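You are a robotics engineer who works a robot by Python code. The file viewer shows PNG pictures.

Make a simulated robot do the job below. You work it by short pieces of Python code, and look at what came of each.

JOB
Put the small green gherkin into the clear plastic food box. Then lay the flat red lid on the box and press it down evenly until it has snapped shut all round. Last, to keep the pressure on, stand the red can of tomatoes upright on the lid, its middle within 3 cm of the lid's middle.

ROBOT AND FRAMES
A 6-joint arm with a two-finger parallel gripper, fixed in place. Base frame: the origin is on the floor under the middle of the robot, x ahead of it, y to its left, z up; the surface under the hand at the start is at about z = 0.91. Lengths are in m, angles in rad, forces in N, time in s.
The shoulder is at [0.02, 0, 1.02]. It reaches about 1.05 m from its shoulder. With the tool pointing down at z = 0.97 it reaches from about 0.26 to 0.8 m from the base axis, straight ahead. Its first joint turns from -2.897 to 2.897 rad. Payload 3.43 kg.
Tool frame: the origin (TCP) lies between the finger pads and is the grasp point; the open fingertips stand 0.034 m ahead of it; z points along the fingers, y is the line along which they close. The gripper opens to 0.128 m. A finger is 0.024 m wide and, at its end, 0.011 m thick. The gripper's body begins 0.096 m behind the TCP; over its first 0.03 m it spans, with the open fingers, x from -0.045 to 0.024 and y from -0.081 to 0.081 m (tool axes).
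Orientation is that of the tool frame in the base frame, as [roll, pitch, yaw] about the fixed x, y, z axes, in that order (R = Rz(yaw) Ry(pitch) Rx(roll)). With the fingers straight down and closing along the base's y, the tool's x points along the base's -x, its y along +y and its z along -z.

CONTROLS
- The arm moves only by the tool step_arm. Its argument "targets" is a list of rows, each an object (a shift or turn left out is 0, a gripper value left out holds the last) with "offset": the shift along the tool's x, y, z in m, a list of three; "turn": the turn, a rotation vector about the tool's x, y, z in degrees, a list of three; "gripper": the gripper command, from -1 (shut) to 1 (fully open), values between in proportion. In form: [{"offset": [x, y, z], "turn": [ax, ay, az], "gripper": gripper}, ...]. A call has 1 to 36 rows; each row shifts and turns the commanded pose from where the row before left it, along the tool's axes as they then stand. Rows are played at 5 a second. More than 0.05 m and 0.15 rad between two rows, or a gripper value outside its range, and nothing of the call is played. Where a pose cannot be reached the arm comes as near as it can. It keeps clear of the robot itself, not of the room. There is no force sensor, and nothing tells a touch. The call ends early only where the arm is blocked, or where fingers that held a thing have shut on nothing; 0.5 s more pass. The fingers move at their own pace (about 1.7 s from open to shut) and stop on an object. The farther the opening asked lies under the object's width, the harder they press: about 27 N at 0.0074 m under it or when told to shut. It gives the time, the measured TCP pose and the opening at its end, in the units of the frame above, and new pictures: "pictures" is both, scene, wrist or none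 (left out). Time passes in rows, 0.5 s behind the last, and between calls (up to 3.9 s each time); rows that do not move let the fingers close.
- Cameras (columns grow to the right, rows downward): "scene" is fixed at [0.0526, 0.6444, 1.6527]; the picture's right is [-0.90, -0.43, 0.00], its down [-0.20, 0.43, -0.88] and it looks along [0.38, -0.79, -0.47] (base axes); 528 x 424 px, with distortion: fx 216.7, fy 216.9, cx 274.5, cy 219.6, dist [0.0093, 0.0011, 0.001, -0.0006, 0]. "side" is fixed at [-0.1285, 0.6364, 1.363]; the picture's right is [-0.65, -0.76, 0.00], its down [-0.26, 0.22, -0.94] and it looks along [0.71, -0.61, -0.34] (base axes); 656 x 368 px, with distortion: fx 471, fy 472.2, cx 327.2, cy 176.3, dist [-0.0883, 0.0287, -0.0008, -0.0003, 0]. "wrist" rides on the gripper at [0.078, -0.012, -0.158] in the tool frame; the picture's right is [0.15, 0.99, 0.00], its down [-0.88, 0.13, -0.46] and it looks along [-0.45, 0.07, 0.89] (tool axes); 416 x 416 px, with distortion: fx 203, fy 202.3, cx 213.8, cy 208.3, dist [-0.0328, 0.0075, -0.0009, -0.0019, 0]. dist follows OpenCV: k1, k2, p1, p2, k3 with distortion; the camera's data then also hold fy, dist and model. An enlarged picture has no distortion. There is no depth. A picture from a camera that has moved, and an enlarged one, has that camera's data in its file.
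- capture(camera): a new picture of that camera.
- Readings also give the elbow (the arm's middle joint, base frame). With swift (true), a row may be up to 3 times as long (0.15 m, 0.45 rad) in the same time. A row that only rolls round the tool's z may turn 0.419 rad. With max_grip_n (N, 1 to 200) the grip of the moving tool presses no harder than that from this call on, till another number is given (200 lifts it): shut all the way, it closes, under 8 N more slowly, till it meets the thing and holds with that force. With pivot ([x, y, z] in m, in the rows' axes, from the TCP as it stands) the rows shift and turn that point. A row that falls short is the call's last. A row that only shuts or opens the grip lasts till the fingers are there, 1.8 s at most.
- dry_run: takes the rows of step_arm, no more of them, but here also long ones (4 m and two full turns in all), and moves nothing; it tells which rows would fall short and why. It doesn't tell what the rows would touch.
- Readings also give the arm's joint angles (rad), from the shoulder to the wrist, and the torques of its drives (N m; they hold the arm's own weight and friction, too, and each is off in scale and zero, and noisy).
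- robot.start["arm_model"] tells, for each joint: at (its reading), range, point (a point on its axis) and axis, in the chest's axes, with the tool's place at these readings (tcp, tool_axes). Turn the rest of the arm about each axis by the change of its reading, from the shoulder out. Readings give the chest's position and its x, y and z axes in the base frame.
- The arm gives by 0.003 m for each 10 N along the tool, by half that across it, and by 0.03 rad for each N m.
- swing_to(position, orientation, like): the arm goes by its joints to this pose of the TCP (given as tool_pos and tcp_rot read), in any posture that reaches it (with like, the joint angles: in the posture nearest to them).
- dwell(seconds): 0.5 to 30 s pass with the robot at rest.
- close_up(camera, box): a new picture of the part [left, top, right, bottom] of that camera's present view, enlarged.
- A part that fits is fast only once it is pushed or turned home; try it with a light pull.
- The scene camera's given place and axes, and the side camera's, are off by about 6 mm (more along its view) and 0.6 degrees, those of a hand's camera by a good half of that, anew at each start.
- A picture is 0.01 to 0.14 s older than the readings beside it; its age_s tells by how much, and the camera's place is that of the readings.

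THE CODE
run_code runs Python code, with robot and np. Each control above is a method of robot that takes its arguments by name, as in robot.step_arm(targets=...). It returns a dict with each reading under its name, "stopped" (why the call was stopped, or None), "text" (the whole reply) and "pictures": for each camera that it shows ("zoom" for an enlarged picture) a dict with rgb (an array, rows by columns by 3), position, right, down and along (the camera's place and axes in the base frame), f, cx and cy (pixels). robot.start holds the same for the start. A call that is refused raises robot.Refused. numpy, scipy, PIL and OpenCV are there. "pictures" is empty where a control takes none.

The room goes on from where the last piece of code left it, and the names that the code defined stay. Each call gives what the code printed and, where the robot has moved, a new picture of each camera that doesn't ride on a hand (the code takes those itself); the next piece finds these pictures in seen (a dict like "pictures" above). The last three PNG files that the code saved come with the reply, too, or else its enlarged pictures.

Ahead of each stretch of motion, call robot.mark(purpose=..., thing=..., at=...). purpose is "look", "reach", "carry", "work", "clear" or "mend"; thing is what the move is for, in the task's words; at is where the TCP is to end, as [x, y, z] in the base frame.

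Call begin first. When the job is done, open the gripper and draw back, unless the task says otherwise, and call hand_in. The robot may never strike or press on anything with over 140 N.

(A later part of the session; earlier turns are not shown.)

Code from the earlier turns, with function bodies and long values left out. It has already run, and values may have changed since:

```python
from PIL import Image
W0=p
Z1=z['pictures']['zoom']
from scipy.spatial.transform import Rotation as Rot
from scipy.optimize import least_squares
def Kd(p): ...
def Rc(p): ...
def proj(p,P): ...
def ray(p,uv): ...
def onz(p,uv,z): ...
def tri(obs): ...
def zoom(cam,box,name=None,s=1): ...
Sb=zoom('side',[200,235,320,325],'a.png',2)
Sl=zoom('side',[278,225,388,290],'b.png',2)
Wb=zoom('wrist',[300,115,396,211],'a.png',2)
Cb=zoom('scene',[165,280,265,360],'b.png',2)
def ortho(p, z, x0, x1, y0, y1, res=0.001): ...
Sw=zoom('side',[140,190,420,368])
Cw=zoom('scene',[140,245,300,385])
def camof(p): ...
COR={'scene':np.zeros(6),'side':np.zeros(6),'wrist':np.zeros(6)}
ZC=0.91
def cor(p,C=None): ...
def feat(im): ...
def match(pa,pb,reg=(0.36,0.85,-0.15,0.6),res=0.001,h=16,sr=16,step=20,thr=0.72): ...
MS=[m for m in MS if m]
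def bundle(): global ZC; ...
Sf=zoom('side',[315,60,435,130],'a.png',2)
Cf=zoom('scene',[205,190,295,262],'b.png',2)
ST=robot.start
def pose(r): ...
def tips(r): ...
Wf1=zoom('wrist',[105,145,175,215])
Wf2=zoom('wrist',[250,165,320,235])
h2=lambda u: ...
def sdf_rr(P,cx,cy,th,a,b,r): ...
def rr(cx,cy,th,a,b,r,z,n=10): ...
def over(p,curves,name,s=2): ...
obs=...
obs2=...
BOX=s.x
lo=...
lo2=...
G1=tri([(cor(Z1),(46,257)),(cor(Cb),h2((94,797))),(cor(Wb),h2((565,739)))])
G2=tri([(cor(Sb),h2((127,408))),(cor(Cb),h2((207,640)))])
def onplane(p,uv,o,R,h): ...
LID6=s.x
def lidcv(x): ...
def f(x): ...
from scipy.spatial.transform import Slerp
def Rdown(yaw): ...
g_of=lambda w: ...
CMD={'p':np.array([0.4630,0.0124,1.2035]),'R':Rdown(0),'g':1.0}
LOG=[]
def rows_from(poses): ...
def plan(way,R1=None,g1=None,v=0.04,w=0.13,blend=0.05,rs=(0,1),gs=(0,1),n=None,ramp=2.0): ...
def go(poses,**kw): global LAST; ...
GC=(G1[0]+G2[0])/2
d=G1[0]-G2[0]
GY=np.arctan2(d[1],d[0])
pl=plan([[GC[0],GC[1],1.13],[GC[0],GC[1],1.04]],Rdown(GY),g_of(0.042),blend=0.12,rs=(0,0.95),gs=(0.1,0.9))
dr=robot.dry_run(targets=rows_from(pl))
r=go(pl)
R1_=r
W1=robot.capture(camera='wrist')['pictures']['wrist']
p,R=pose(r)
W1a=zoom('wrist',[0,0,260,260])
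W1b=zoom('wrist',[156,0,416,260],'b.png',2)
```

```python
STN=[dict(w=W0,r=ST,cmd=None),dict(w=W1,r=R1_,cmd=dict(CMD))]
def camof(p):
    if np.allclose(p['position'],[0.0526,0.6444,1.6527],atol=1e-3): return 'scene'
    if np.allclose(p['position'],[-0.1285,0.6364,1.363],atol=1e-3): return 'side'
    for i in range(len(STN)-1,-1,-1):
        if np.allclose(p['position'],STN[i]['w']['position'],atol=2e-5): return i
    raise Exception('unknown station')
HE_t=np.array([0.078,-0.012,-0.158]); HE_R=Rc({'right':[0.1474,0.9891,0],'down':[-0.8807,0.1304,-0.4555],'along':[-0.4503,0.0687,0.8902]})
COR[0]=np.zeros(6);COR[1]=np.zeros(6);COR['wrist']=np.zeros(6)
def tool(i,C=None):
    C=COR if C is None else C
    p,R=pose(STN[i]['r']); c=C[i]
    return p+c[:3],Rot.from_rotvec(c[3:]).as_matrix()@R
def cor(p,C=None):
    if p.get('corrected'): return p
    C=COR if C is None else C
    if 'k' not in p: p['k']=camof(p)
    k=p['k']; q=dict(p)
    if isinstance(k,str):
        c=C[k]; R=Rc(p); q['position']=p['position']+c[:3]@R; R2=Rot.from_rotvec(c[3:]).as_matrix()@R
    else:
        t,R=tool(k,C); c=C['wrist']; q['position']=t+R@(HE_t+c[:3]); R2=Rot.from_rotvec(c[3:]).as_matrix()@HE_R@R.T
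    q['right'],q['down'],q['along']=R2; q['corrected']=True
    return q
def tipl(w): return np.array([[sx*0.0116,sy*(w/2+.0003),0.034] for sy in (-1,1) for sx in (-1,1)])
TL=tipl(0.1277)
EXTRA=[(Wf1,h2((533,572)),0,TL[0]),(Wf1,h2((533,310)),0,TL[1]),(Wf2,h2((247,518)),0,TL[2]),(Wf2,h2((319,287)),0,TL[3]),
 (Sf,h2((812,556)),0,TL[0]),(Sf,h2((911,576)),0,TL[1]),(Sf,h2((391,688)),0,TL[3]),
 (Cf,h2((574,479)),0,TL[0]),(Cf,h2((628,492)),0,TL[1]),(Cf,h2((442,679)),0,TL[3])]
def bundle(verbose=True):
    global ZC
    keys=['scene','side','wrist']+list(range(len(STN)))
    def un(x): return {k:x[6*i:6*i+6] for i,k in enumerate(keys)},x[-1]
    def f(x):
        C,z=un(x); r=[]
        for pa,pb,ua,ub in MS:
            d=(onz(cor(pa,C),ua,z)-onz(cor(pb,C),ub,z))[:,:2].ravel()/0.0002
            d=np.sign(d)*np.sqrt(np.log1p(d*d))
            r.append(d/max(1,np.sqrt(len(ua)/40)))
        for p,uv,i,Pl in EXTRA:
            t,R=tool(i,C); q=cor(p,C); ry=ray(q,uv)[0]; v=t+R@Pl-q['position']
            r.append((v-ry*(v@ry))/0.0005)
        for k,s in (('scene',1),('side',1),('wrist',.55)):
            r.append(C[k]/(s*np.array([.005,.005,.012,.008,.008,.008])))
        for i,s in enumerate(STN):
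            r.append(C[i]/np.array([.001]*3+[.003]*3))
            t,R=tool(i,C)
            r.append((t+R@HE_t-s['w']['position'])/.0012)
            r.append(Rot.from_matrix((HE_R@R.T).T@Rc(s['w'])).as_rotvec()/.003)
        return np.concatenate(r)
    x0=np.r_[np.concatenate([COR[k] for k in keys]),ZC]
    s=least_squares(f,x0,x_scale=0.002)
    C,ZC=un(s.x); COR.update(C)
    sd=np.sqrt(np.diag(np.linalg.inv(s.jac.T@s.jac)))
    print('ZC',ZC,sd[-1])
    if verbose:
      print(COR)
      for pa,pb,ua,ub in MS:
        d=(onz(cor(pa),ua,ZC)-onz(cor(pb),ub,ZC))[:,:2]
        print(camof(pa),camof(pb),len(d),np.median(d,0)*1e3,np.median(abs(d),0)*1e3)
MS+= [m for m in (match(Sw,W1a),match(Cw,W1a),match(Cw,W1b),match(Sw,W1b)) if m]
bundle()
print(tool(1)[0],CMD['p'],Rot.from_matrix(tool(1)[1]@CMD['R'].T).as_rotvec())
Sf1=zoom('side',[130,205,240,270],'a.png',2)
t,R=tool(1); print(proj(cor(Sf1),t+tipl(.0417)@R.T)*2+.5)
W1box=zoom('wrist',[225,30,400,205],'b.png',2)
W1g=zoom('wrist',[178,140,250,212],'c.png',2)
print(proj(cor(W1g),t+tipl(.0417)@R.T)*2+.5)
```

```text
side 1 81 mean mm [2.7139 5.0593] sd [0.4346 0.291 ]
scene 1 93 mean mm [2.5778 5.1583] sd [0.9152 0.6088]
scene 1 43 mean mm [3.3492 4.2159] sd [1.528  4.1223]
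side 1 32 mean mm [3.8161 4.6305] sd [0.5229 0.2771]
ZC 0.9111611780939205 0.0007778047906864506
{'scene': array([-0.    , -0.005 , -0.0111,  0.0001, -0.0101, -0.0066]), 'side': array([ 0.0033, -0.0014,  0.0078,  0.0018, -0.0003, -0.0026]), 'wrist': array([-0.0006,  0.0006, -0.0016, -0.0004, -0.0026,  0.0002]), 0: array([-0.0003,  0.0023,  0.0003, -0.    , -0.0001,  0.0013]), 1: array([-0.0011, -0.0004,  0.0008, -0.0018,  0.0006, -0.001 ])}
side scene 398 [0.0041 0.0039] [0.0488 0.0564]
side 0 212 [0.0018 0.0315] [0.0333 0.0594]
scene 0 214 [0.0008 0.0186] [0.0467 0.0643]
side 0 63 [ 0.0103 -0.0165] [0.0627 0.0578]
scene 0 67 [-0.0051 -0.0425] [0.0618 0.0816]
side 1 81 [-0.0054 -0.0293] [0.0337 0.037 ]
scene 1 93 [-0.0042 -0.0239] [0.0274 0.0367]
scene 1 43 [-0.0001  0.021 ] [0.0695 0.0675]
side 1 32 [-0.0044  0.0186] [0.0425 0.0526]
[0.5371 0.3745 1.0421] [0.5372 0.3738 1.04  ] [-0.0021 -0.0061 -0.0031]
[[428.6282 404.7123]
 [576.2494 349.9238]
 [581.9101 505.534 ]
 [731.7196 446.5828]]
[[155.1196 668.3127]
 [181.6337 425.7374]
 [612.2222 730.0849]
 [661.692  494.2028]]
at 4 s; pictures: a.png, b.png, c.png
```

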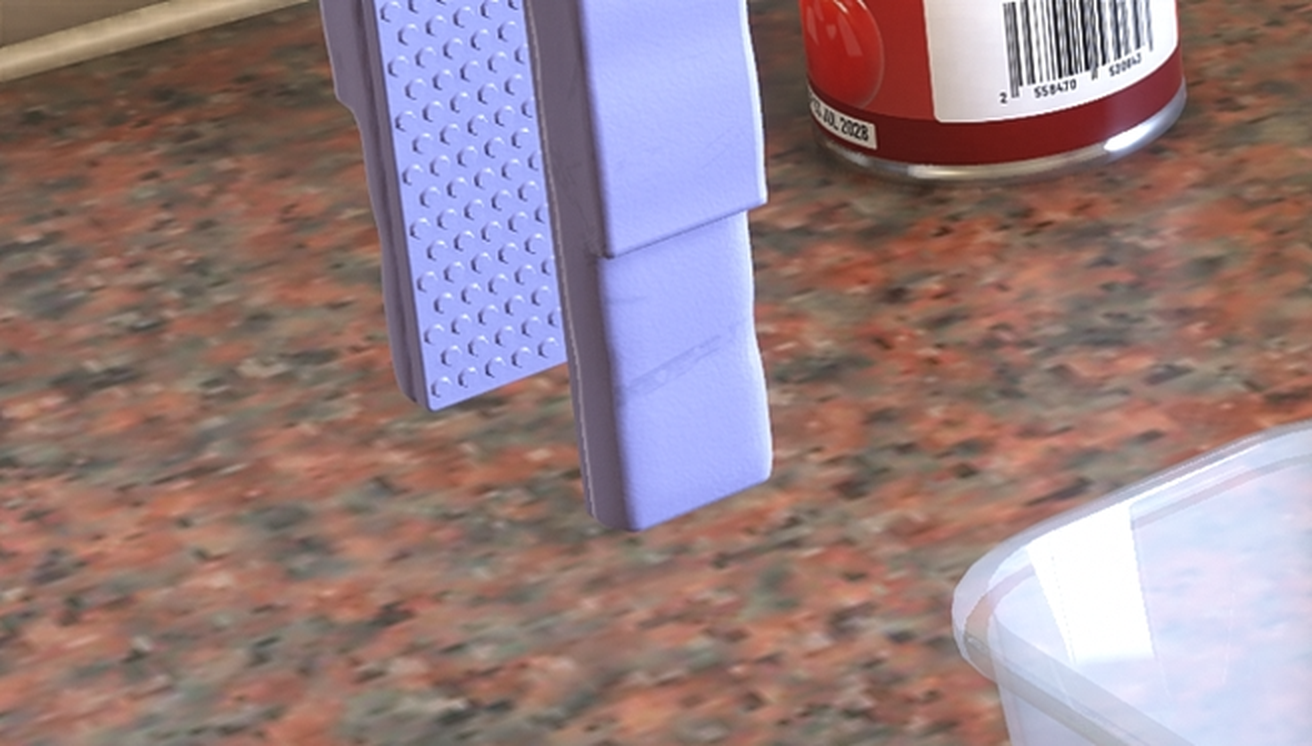

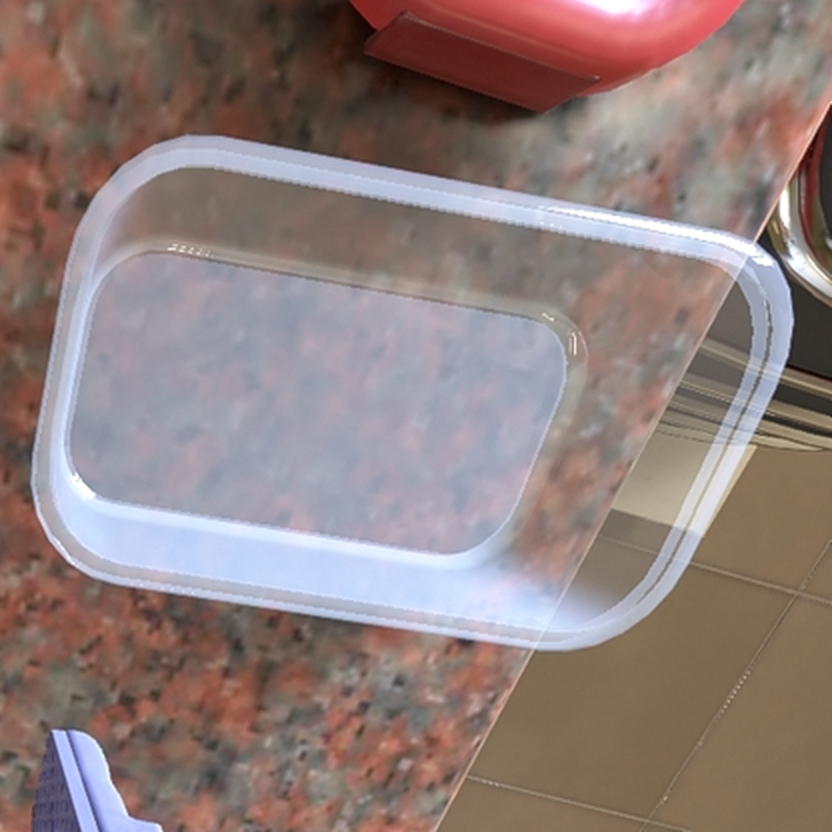

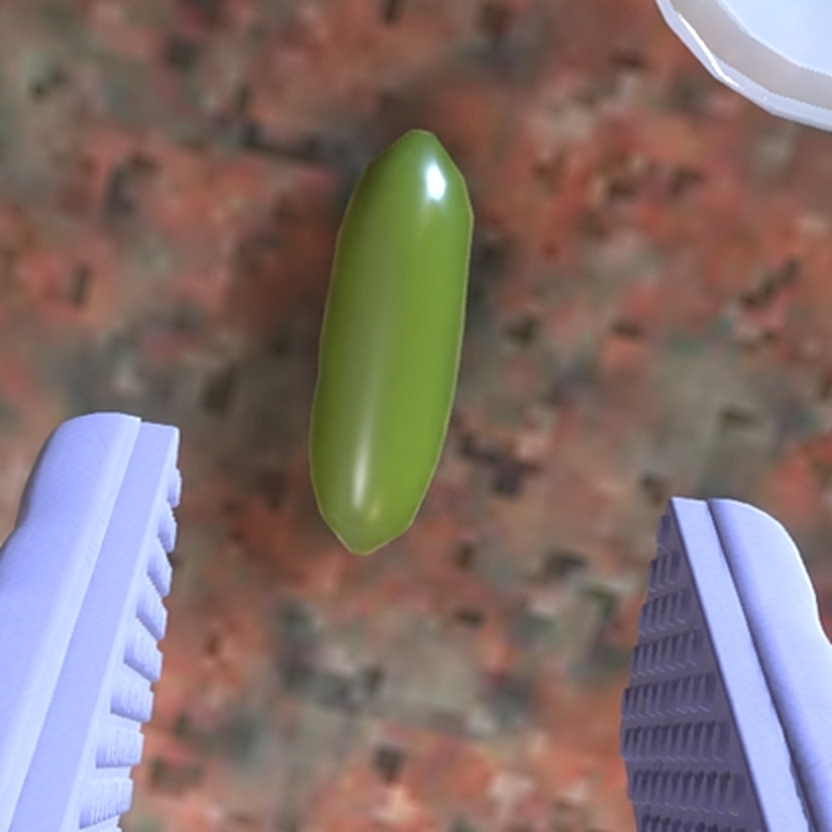

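```python
TL1=tipl(.0417)
EXTRA+=[(Sf1,h2((429,412)),1,TL1[0]),(Sf1,h2((587,512)),1,TL1[2]),(W1g,h2((179,427)),1,TL1[1]),(W1g,h2((670,497)),1,TL1[3])]
bundle(False);print(COR)
print(tool(1)[0],CMD['p'])
G1=tri([(cor(Z1),(46,257)),(cor(Cb),h2((94,797))),(cor(Wb),h2((565,739))),(cor(W1g),h2((360,554)))]);G2=tri([(cor(Sb),h2((127,408))),(cor(Cb),h2((207,640))),(cor(W1g),h2((420,130)))])
print(G1,G2); GC=(G1[0]+G2[0])/2; print(GC, np.linalg.norm(np.diff(onz(cor(W1g),h2([(322,330),(461,349)]),GC[2]),axis=0)))
obs+=[(W1box,[(120,168),(200,135),(350,161),(500,190),(700,229),(775,262),(793,330),(745,455),(690,570),(630,628),(560,651),(400,628),(250,604),(110,583)])]
obs2+=[(W1box,[(66,260),(48,370),(33,470)])]
def fbox(x):
    r=[sdf_rr(onz(cor(p),h2(u),x[6]),*x[:6]) for p,u in obs]+[sdf_rr(onz(cor(p),h2(u),x[7]),*x[:6]) for p,u in obs2]
    return np.concatenate(r)*1e3
s=least_squares(fbox,BOX,x_scale=.01);BOX=s.x;print(BOX,np.round(s.fun,1))
fl=onz(cor(W1box),h2([(300,275),(450,302),(560,400),(530,480),(400,550),(200,520),(75,400),(90,310)]),ZC+.002)
c,s_=np.cos(BOX[2]),np.sin(BOX[2]);print((fl[:,:2]-BOX[:2])@np.array([[c,-s_],[s_,c]]))
over(W1box,[rr(*BOX[:7]),rr(*BOX[:6],BOX[7])],'a.png')
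```

```text
ZC 0.911564330108487 0.0007138438161685415
{'scene': array([-0.0005, -0.0048, -0.0105, -0.    , -0.0104, -0.0067]), 'side': array([ 0.003 , -0.0016,  0.0085,  0.0017, -0.0007, -0.0026]), 'wrist': array([-0.0006,  0.0006, -0.0017, -0.0003, -0.0024, -0.0001]), 0: array([-0.0002,  0.0024,  0.0003, -0.0001,  0.0002,  0.0014]), 1: array([-0.0012, -0.0006,  0.0008, -0.0019,  0.0005, -0.001 ])}
[0.537  0.3743 1.0421] [0.5372 0.3738 1.04  ]
(array([0.5353, 0.4062, 0.9191]), [array([-0.2,  0.3]), array([-0.9, -0.5]), array([-0.2, -0.3]), array([ 1.6, -0.5])]) (array([0.5411, 0.3521, 0.9191]), [array([-0.7,  0.4]), array([-0.2, -0.3]), array([ 1.1, -0.7])])
[0.5382 0.3791 0.9191] 0.017409244105606465
[0.4537 0.283  0.0962 0.0805 0.0449 0.0263 0.9711 0.9669] [-0.8 -1.2  0.1 -0.4  0.1 -0.2  0.  -0.2 -0.2 -0.5 -0.4 -0.  -0.5 -0.4
  0.6  0.6  0.7  0.2 -0.7  1.   0.3  0.1 -0.1  1.6 -0.1  0.4  0.5  0.5
  0.1  0.  -0.  -0.2  0.1  0.2  0.5  1.1 -0.1 -0.4 -0.4 -0.5 -0.2 -0.3
 -0.3  0.1  0.6  1.  -0.2 -0.4 -0.5 -0.1  0.1  0.1 -0.5  0.1 -0.4 -0.2
  0.3 -0.3 -0.6 -0.3  0.6  0.3 -0.1]
[[ 0.014  -0.0319]
 [-0.0279 -0.0319]
 [-0.0677 -0.0139]
 [-0.0684  0.0072]
 [-0.0382  0.0317]
 [ 0.0236  0.0323]
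 [ 0.067   0.0064]
 [ 0.0676 -0.0157]]
at 4 s; pictures: a.png
```

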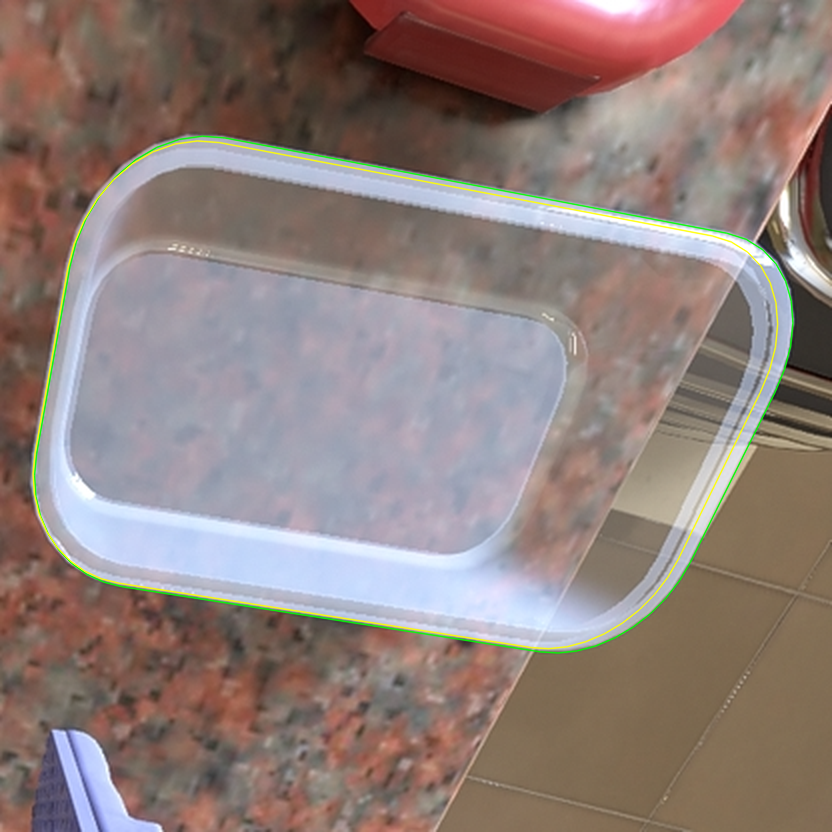

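```python
CMD['p']=CMD['p']+[0,0.0005,0.0015]
tg=[GC[0],GC[1],0.948]
robot.mark(purpose='reach',thing='small green gherkin',at=[float(v) for v in tg])
pl=plan([tg],v=0.028)
pl+=[(pl[-1][0],pl[-1][1],pl[-1][2]),(pl[-1][0],pl[-1][1],-1.0)]
r=go(pl,max_grip_n=10)
a=zoom('side',[130,250,240,320],'a.png',2)
b=zoom('wrist',[140,120,290,270],'b.png',2)
```

```text
rows 7 stopped None t 8.5 pos [0.5383 0.3787 0.9474] err mm [ 0.1078 -0.448  -0.6   ] rot err [ 0.0003 -0.0026 -0.0022] w 0.0163 
 q [-0.634, 0.599, 0.0, 1.391, -0.003, 1.152, -1.033] tau [0.87, -24.19, 0.88, -8.05, 0.1, 0.04, 0.01]
at 8 s; pictures: scene, side, a.png, b.png
```

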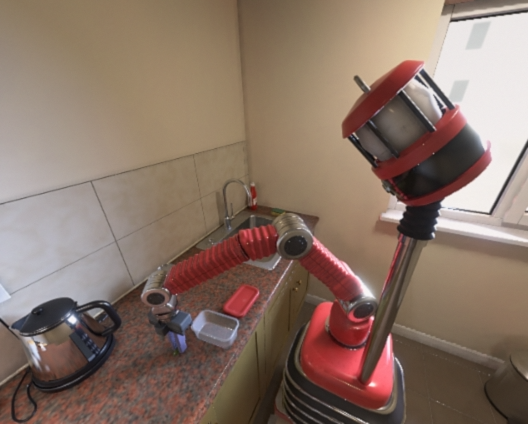

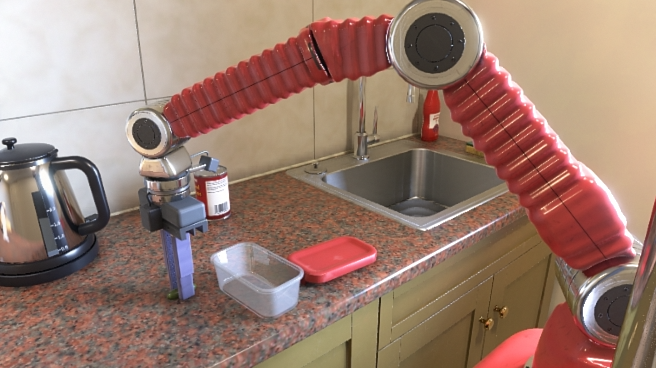

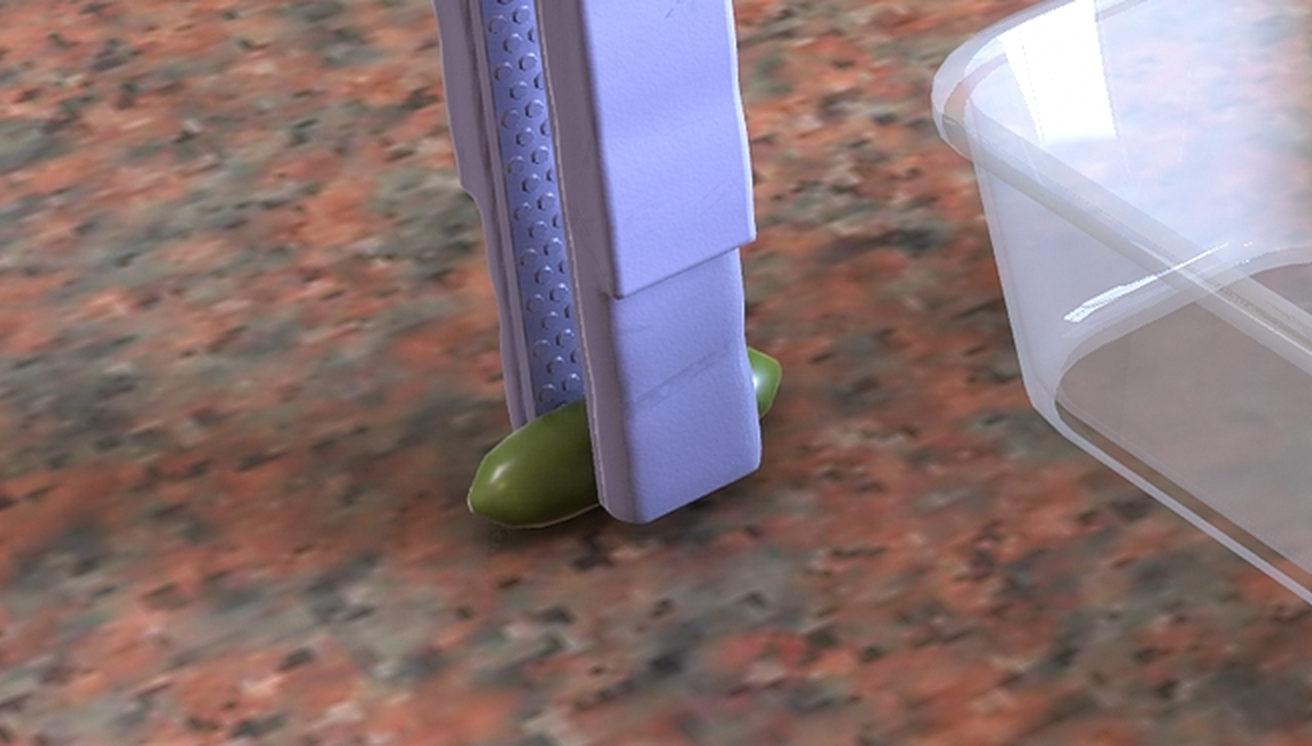

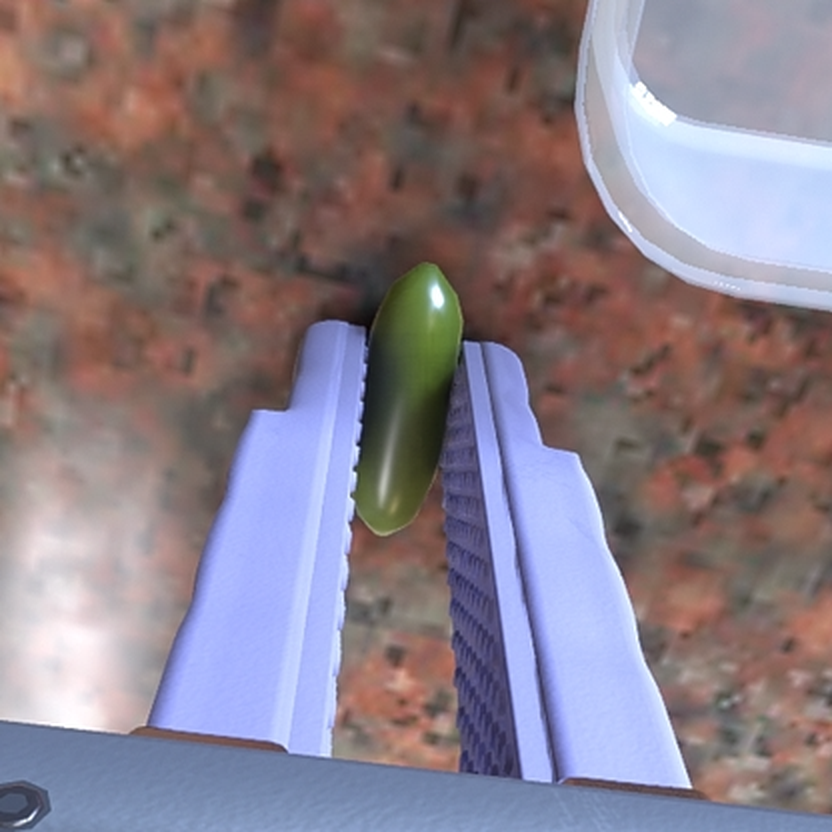

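```python
def station(boxes=([0,0,260,260],[156,0,416,260]),do=True):
    w=robot.capture(camera='wrist')['pictures']['wrist']
    STN.append(dict(w=w,r=LAST,cmd=dict(CMD))); i=len(STN)-1; COR[i]=np.zeros(6)
    zs=[zoom('wrist',b) for b in boxes]; STN[i]['z']=zs
    for z in zs:
        for ref in (Cw,Sw):
            m=match(ref,z,sr=8,step=14)
            if m: MS.append(m)
    if do:
        bundle(False); t,R=tool(i)
        print('station',i,'tool',t,'minus cmd mm',(t-CMD['p'])*1e3,'rot',Rot.from_matrix(R@CMD['R'].T).as_rotvec())
    return i
station()
tg=[BOX[0],BOX[1],0.9525]
pl=plan([[GC[0],GC[1],1.045],[BOX[0],BOX[1],1.045],tg],Rdown(BOX[2]+np.pi/2),v=0.028,blend=0.04,ramp=2.5)
print(np.array([q[0] for q in pl]))
robot.mark(purpose='carry',thing='small green gherkin',at=[float(v) for v in tg])
r=go(pl)
a=zoom('side',[200,235,320,325],'a.png',2)
b=zoom('wrist',[100,70,330,300],'b.png',2)
```

```text
scene 2 109 mean mm [0.2554 0.9577] sd [0.7239 0.4254]
side 2 90 mean mm [0.2619 0.9418] sd [0.4048 0.3101]
scene 2 48 mean mm [1.4732 1.2725] sd [1.1856 1.4024]
side 2 38 mean mm [1.7505 0.5842] sd [0.4503 0.3059]
ZC 0.9109508168747383 0.0005579675724934267
station 2 tool [0.5377 0.3782 0.9485] minus cmd mm [-0.4868 -0.9325  0.4759] rot [-0.0016 -0.0028 -0.0028]
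[[0.5382 0.3791 0.9554]
 [0.5382 0.3791 0.9733]
 [0.5382 0.3791 0.9996]
 [0.5358 0.3764 1.0254]
 [0.5233 0.3622 1.0425]
 [0.5061 0.3426 1.045 ]
 [0.4888 0.3229 1.045 ]
 [0.4715 0.3032 1.0437]
 [0.4575 0.2872 1.0294]
 [0.4537 0.283  1.0041]
 [0.4537 0.283  0.9778]
 [0.4537 0.283  0.9599]
 [0.4537 0.283  0.9525]]
rows 13 stopped None t 11.6 pos [0.4529 0.2834 0.9504] err mm [-0.8461  0.4404 -2.1   ] rot err [0.0046 0.0041 0.0006] w 0.0163 
 q [-0.578, 0.305, 0.0, 1.838, 0.005, 1.0, -1.093] tau [0.24, -18.77, 0.83, -7.61, 0.03, -0.02, 0.11]
at 12 s; pictures: scene, side, a.png, b.png
```

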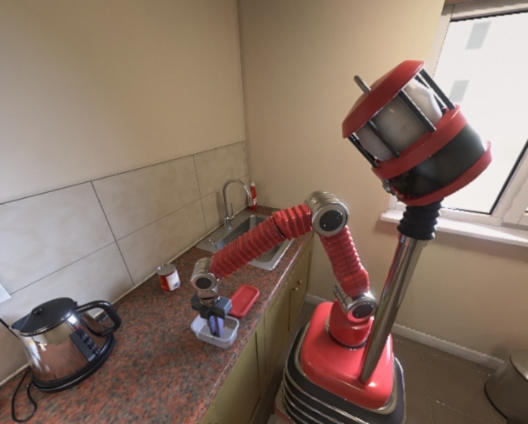

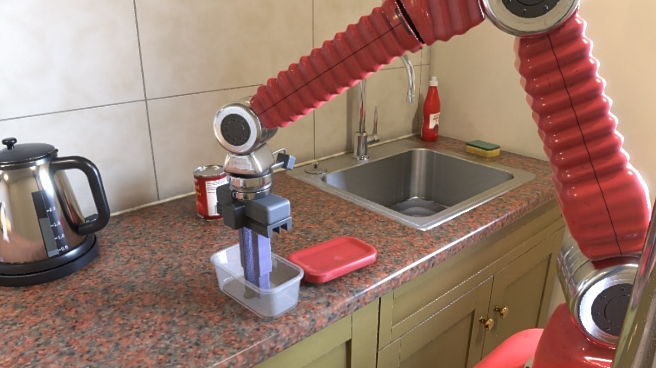

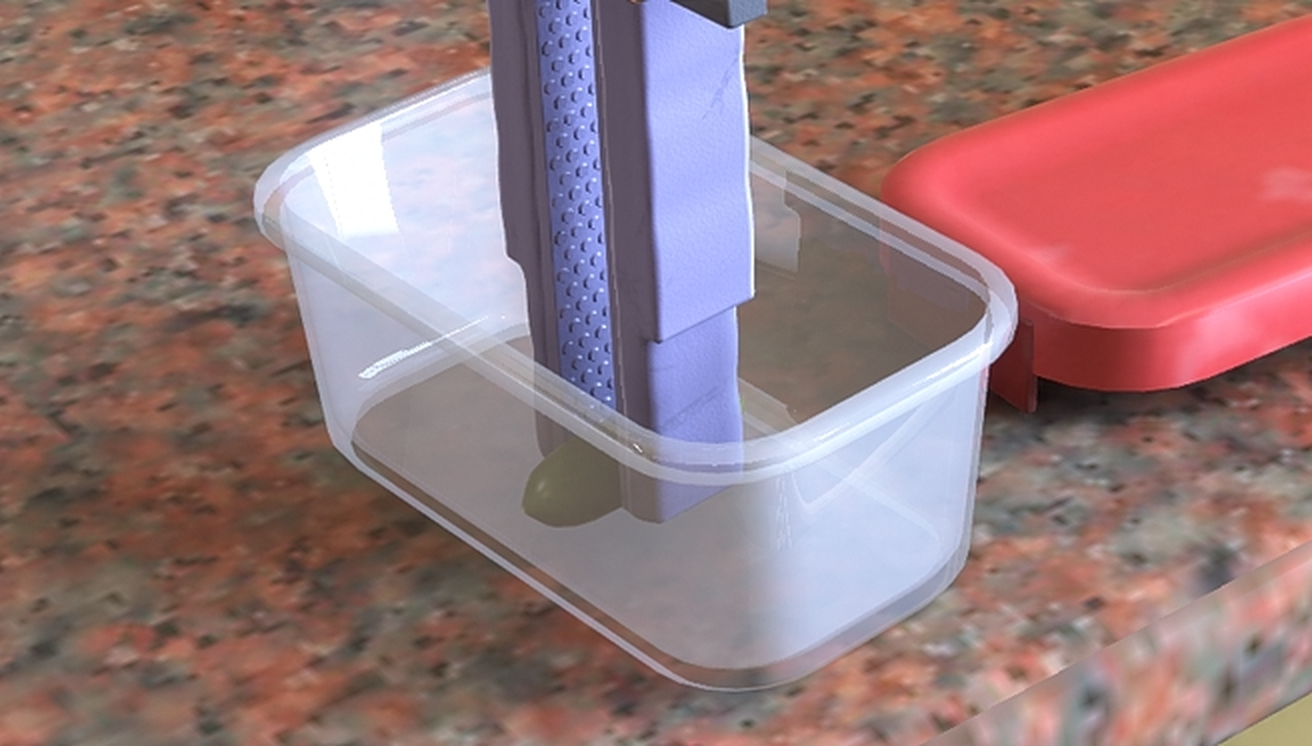

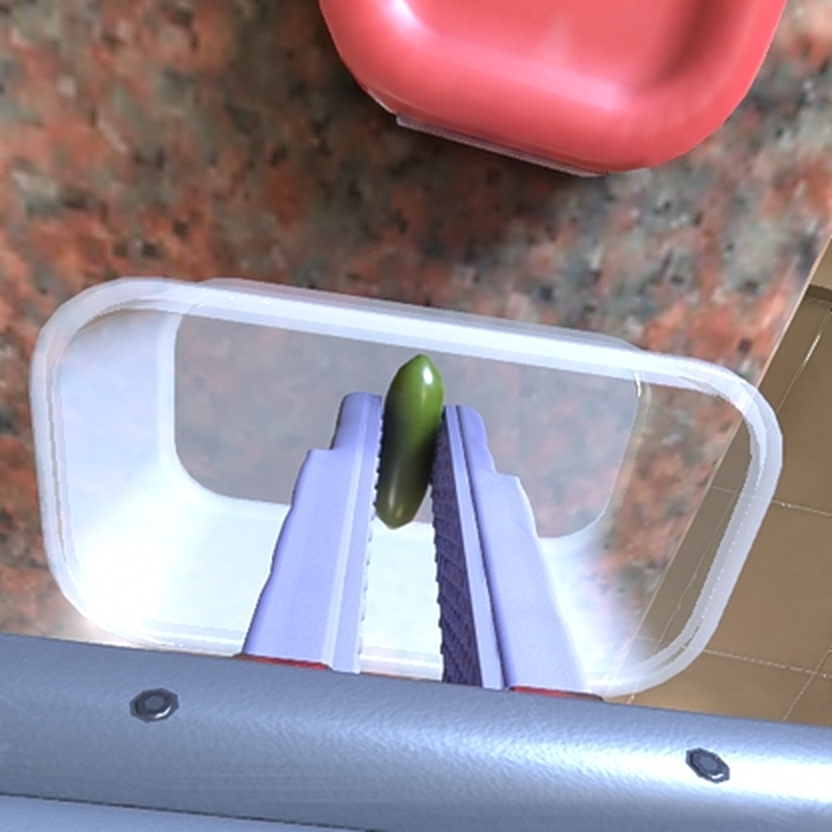

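```python
W3box=b
station()
def flid(x):
    R=Rot.from_euler('xyz',x[3:6]).as_matrix()
    r=[sdf_rr(onplane(p,h2(u),x[:3],R,0),0,0,0,*x[6:9]) for p,u in lo]+[sdf_rr(onplane(p,h2(u),x[:3],R,-x[9]),0,0,0,*x[6:9]) for p,u in lo2]
    return np.concatenate(r)*1e3
s=least_squares(flid,LID6,x_scale=.01);LID6=s.x;print(LID6)
RL=Rot.from_euler('xyz',[0,LID6[4],LID6[5]]).as_matrix()
Rg=RL@np.diag([-1.,1,-1])
pre=LID6[:3]+RL@[0,0,0.065]
robot.mark(purpose='clear',thing='small green gherkin',at=[float(v) for v in CMD['p']])
r=go([(CMD['p'],CMD['R'],g_of(0.036))])
robot.mark(purpose='reach',thing='flat red lid',at=[float(v) for v in LID6[:3]+RL@[0,0,0.016]])
pl=plan([[BOX[0],BOX[1],1.05],LID6[:3]+RL@[0,0,0.115],pre],Rg,1.0,v=0.034,blend=0.045,rs=(0.25,0.95),gs=(0.15,0.8))
r=go(pl)
i=station()
Image.fromarray(STN[i]['w']['rgb']).resize((832,832),Image.LANCZOS).save('a.png')
W4l=zoom('wrist',[115,65,315,265],'b.png',2)
```

```text
scene 3 77 mean mm [-2.0417 -1.1277] sd [0.7723 1.5818]
side 3 43 mean mm [-1.8561 -1.3895] sd [1.3099 2.6718]
scene 3 10 mean mm [-0.7714  1.8936] sd [2.3158 1.9182]
side 3 5 mean mm [0.1951 2.448 ] sd [3.6801 3.4537]
ZC 0.9104148022791094 0.0004882742189010703
station 3 tool [0.4529 0.2837 0.9524] minus cmd mm [-0.8364  0.7345 -0.1022] rot [0.0027 0.0023 0.0015]
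[ 0.45    0.12    0.9303 -0.0059 -0.0596  1.5643  0.0845  0.0485  0.0299
  0.0154]
rows 1 stopped None t 12.6 pos [0.4528 0.2832 0.9502] err mm [-0.9461  0.2404 -2.3   ] rot err [0.0047 0.0031 0.0006] w 0.0362 
 q [-0.578, 0.305, 0.0, 1.84, 0.005, 0.998, -1.093] tau [0.62, -18.08, 1.06, -7.59, 0.05, -0.02, 0.03]
rows 10 stopped None t 15.0 pos [0.4513 0.1171 0.9928] err mm [ 1.311   0.9391 -2.4252] rot err [0.0034 0.0006 0.0004] w 0.1277 
 q [-0.23, 0.089, 0.0, 2.012, 0.072, 1.03, -1.37] tau [0.71, -13.74, 1.06, -7.69, 0.0, -0.15, 0.07]
scene 4 145 mean mm [0.8975 0.1393] sd [0.1645 0.3334]
side 4 135 mean mm [0.8499 0.1519] sd [0.3589 0.6302]
scene 4 29 mean mm [1.2593 0.2001] sd [0.3647 0.6994]
side 4 29 mean mm [1.1025 0.2173] sd [0.846  1.3578]
ZC 0.9103840983955384 0.00044340730347434737
station 4 tool [0.4503 0.1172 0.9933] minus cmd mm [ 0.3453  1.0513 -1.9081] rot [ 0.0021  0.0008 -0.0008]
at 15 s; pictures: scene, side, a.png, b.png
```

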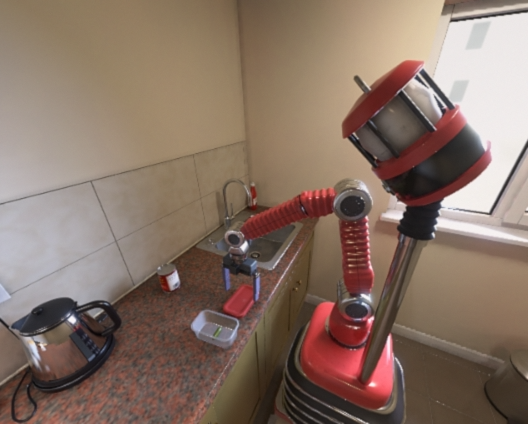

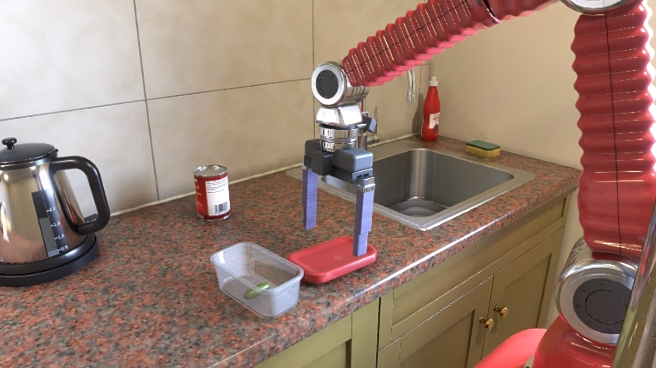

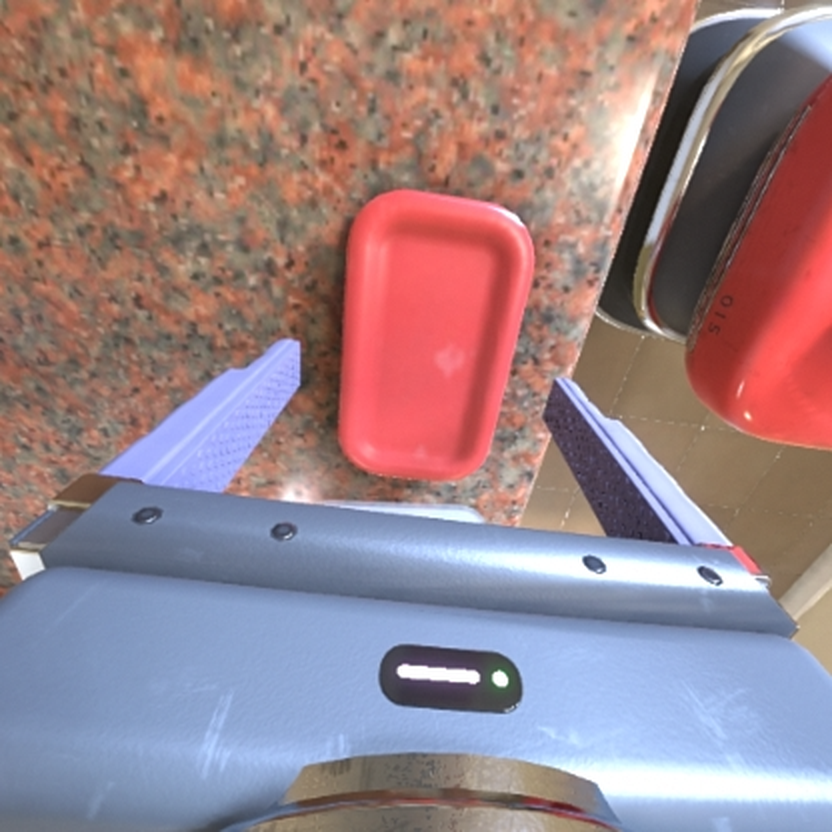

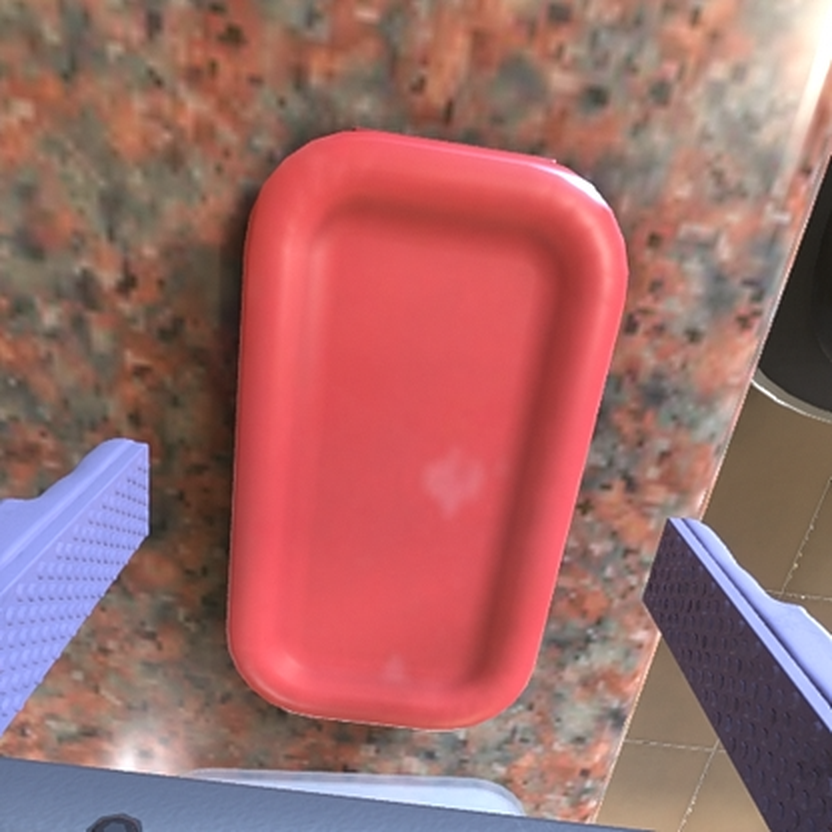

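```python
lo+=[(W4l,[(243,250),(237,400),(231,530),(227,640),(255,695),(330,720),(440,729),(505,712),(535,665),(567,540),(598,410),(627,280),(612,215),(450,143),(300,150),(263,185)]),
     (W3box,[(322,15),(345,72),(450,128),(550,160),(690,153),(750,90),(783,10)])]
s=least_squares(flid,LID6,x_scale=.01,loss='soft_l1');LID6=s.x;print(LID6,np.round(s.fun,1))
s=least_squares(fbox,BOX,x_scale=.01);BOX=s.x;print(BOX)
over(W4l,lidcv(LID6),'a.png'); over(W3box,lidcv(LID6)+[rr(*BOX[:7]),rr(*BOX[:6],BOX[7])],'b.png')
Sb2=zoom('side',[200,235,320,325]);over(Sb2,[rr(*BOX[:7]),rr(*BOX[:6],BOX[7])],'c.png')
R=Rot.from_euler('xyz',LID6[3:6]).as_matrix()
for o in ([(cor(Sl),h2((337,694))),(cor(W1box),h2((546,112)))],[(cor(Sl),h2((338,567))),(cor(W1box),h2((597,79)))]):
    X,e=tri(o);print(X,e,(X-LID6[:3])@R)
```

```text
[ 0.4502  0.1201  0.9303 -0.0047 -0.0616  1.5689  0.0845  0.0486  0.0295
  0.0154] [-1.6  0.9  0.2 -0.3 -0.8  0.7  0.9  0.2  1.   0.4  0.3  0.4 -1.2 -1.3
 -1.1 -0.9 -0.8 -0.8 -1.1  0.4 -0.1  0.3  0.4  0.6  0.4  0.6 -1.  -0.
  0.4  0.1 -0.  -0.3  0.5 -0.1 -1.2  0.6  0.1  0.3 -0.1 -0.3 -0.4  0.3
 -0.2  0.3 -0.1  1.  -0.3  0.3  0.3  0.3  0.1 -0.6 -0.5 -0.2  0.6  0.6
  0.2  0.  -0.1 -0.2  1.  -0.7 -0.5 -0.  -0. ]
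[0.4538 0.2836 0.0964 0.0807 0.045  0.0264 0.97   0.9659]
[0.4249 0.2054 0.911 ] [array([-0.,  0.]), array([ 0., -0.])] [ 0.0839  0.0256 -0.0244]
[0.426  0.2038 0.9318] [array([-0.,  0.]), array([ 0., -0.])] [ 0.0836  0.0244 -0.0036]
at 15 s; pictures: a.png, b.png, c.png
```

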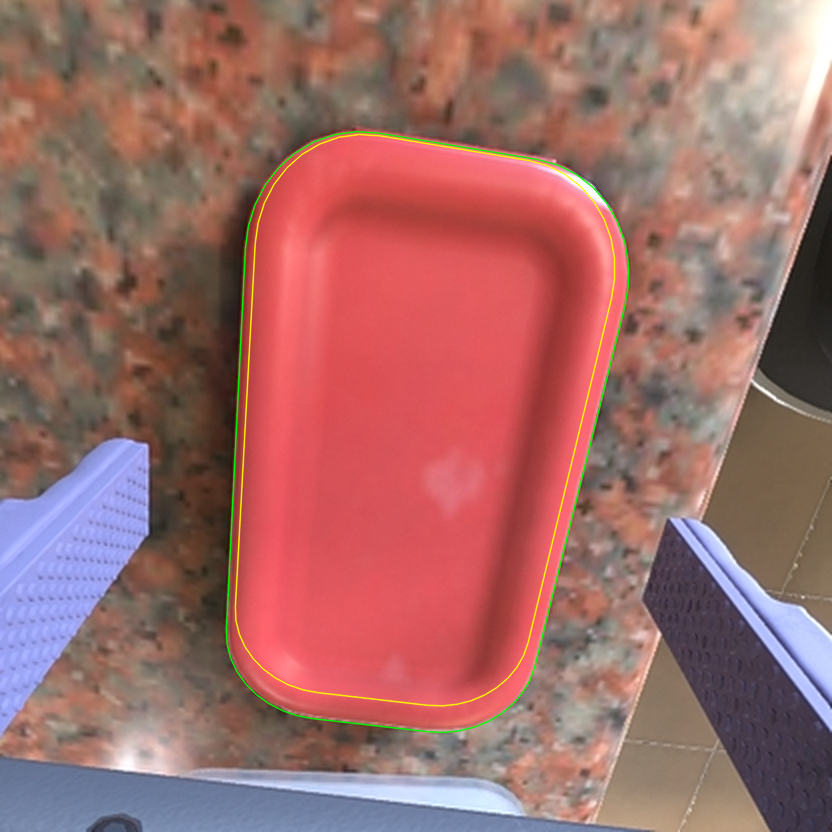

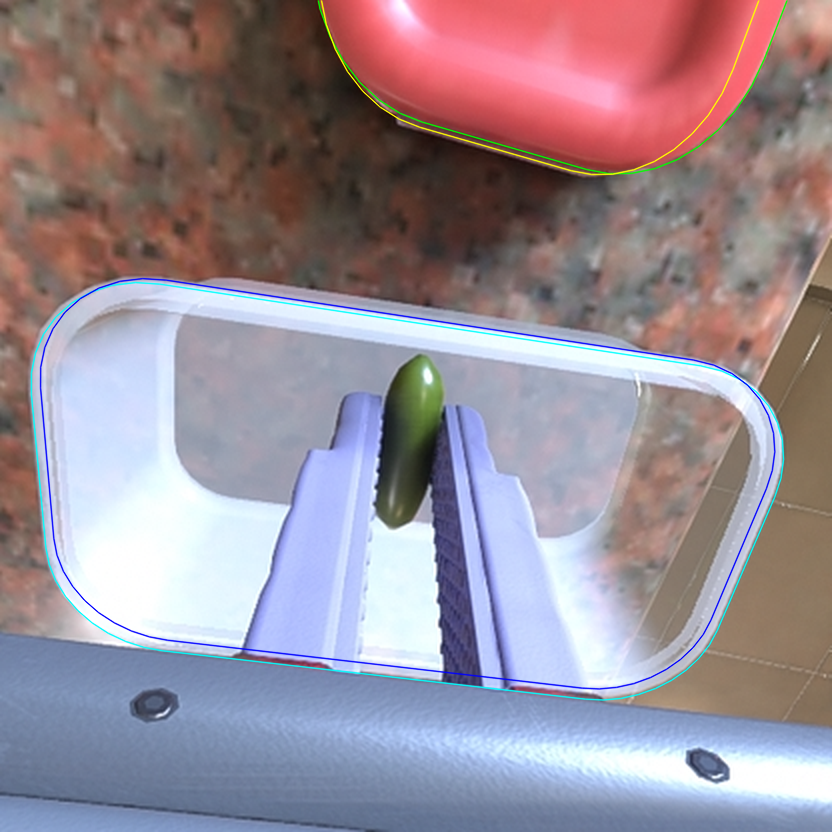

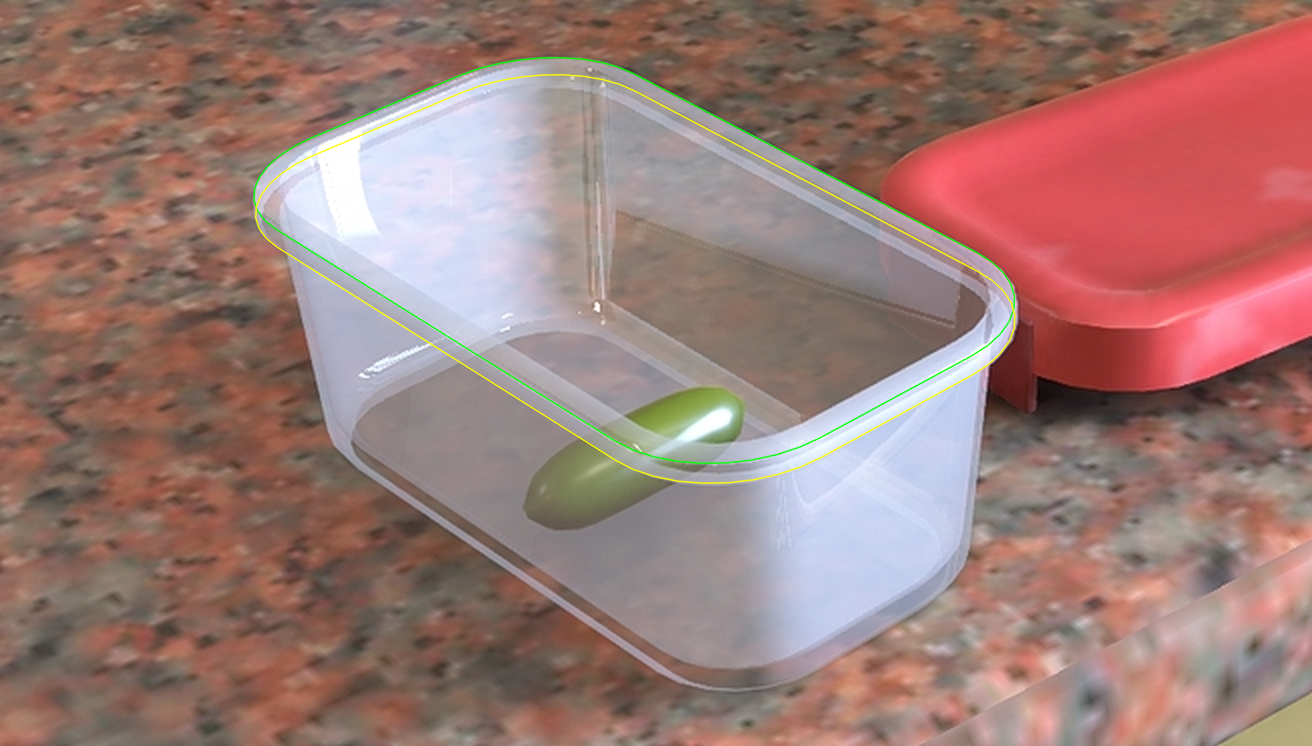

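```python
CMD['p']=CMD['p']+[0.0003,0.0008,-0.0015]
RL=Rot.from_euler('xyz',[0,-0.061,1.568]).as_matrix(); Rg=RL@np.diag([-1.,1,-1])
tg=LID6[:3]+RL@[0,0,0.018]
robot.mark(purpose='reach',thing='flat red lid',at=[float(v) for v in tg])
pl=plan([tg],Rg,g_of(0.116),v=0.02)
pl+=[pl[-1],(pl[-1][0],pl[-1][1],-1.0)]
r=go(pl,max_grip_n=18)
i=station()
W5l=zoom('wrist',[100,50,330,280]); over(W5l,lidcv(LID6),'a.png')
S5=zoom('side',[278,225,388,290]); over(S5,lidcv(LID6),'b.png')
```

```text
rows 6 stopped None t 17.5 pos [0.451  0.1192 0.9508] err mm [0.7652 0.2363 2.5637] rot err [0.003  0.0016 0.0007] w 0.0973 
 q [-0.234, 0.141, 0.0, 2.066, 0.077, 0.922, -1.379] tau [0.53, -13.21, 1.08, -7.51, 0.23, -0.09, 0.0]
scene 5 96 mean mm [0.3608 0.1105] sd [0.1037 0.0891]
side 5 80 mean mm [0.3584 0.0874] sd [0.1307 0.0988]
scene 5 12 mean mm [ 0.1877 -0.2045] sd [0.4504 0.177 ]
side 5 10 mean mm [ 0.2194 -0.342 ] sd [0.3949 0.3267]
ZC 0.910434506899972 0.0004094770288929998
station 5 tool [0.4506 0.1194 0.9505] minus cmd mm [0.3771 0.4574 2.2682] rot [ 0.002  -0.0002 -0.0007]
at 18 s; pictures: scene, side, a.png, b.png
```

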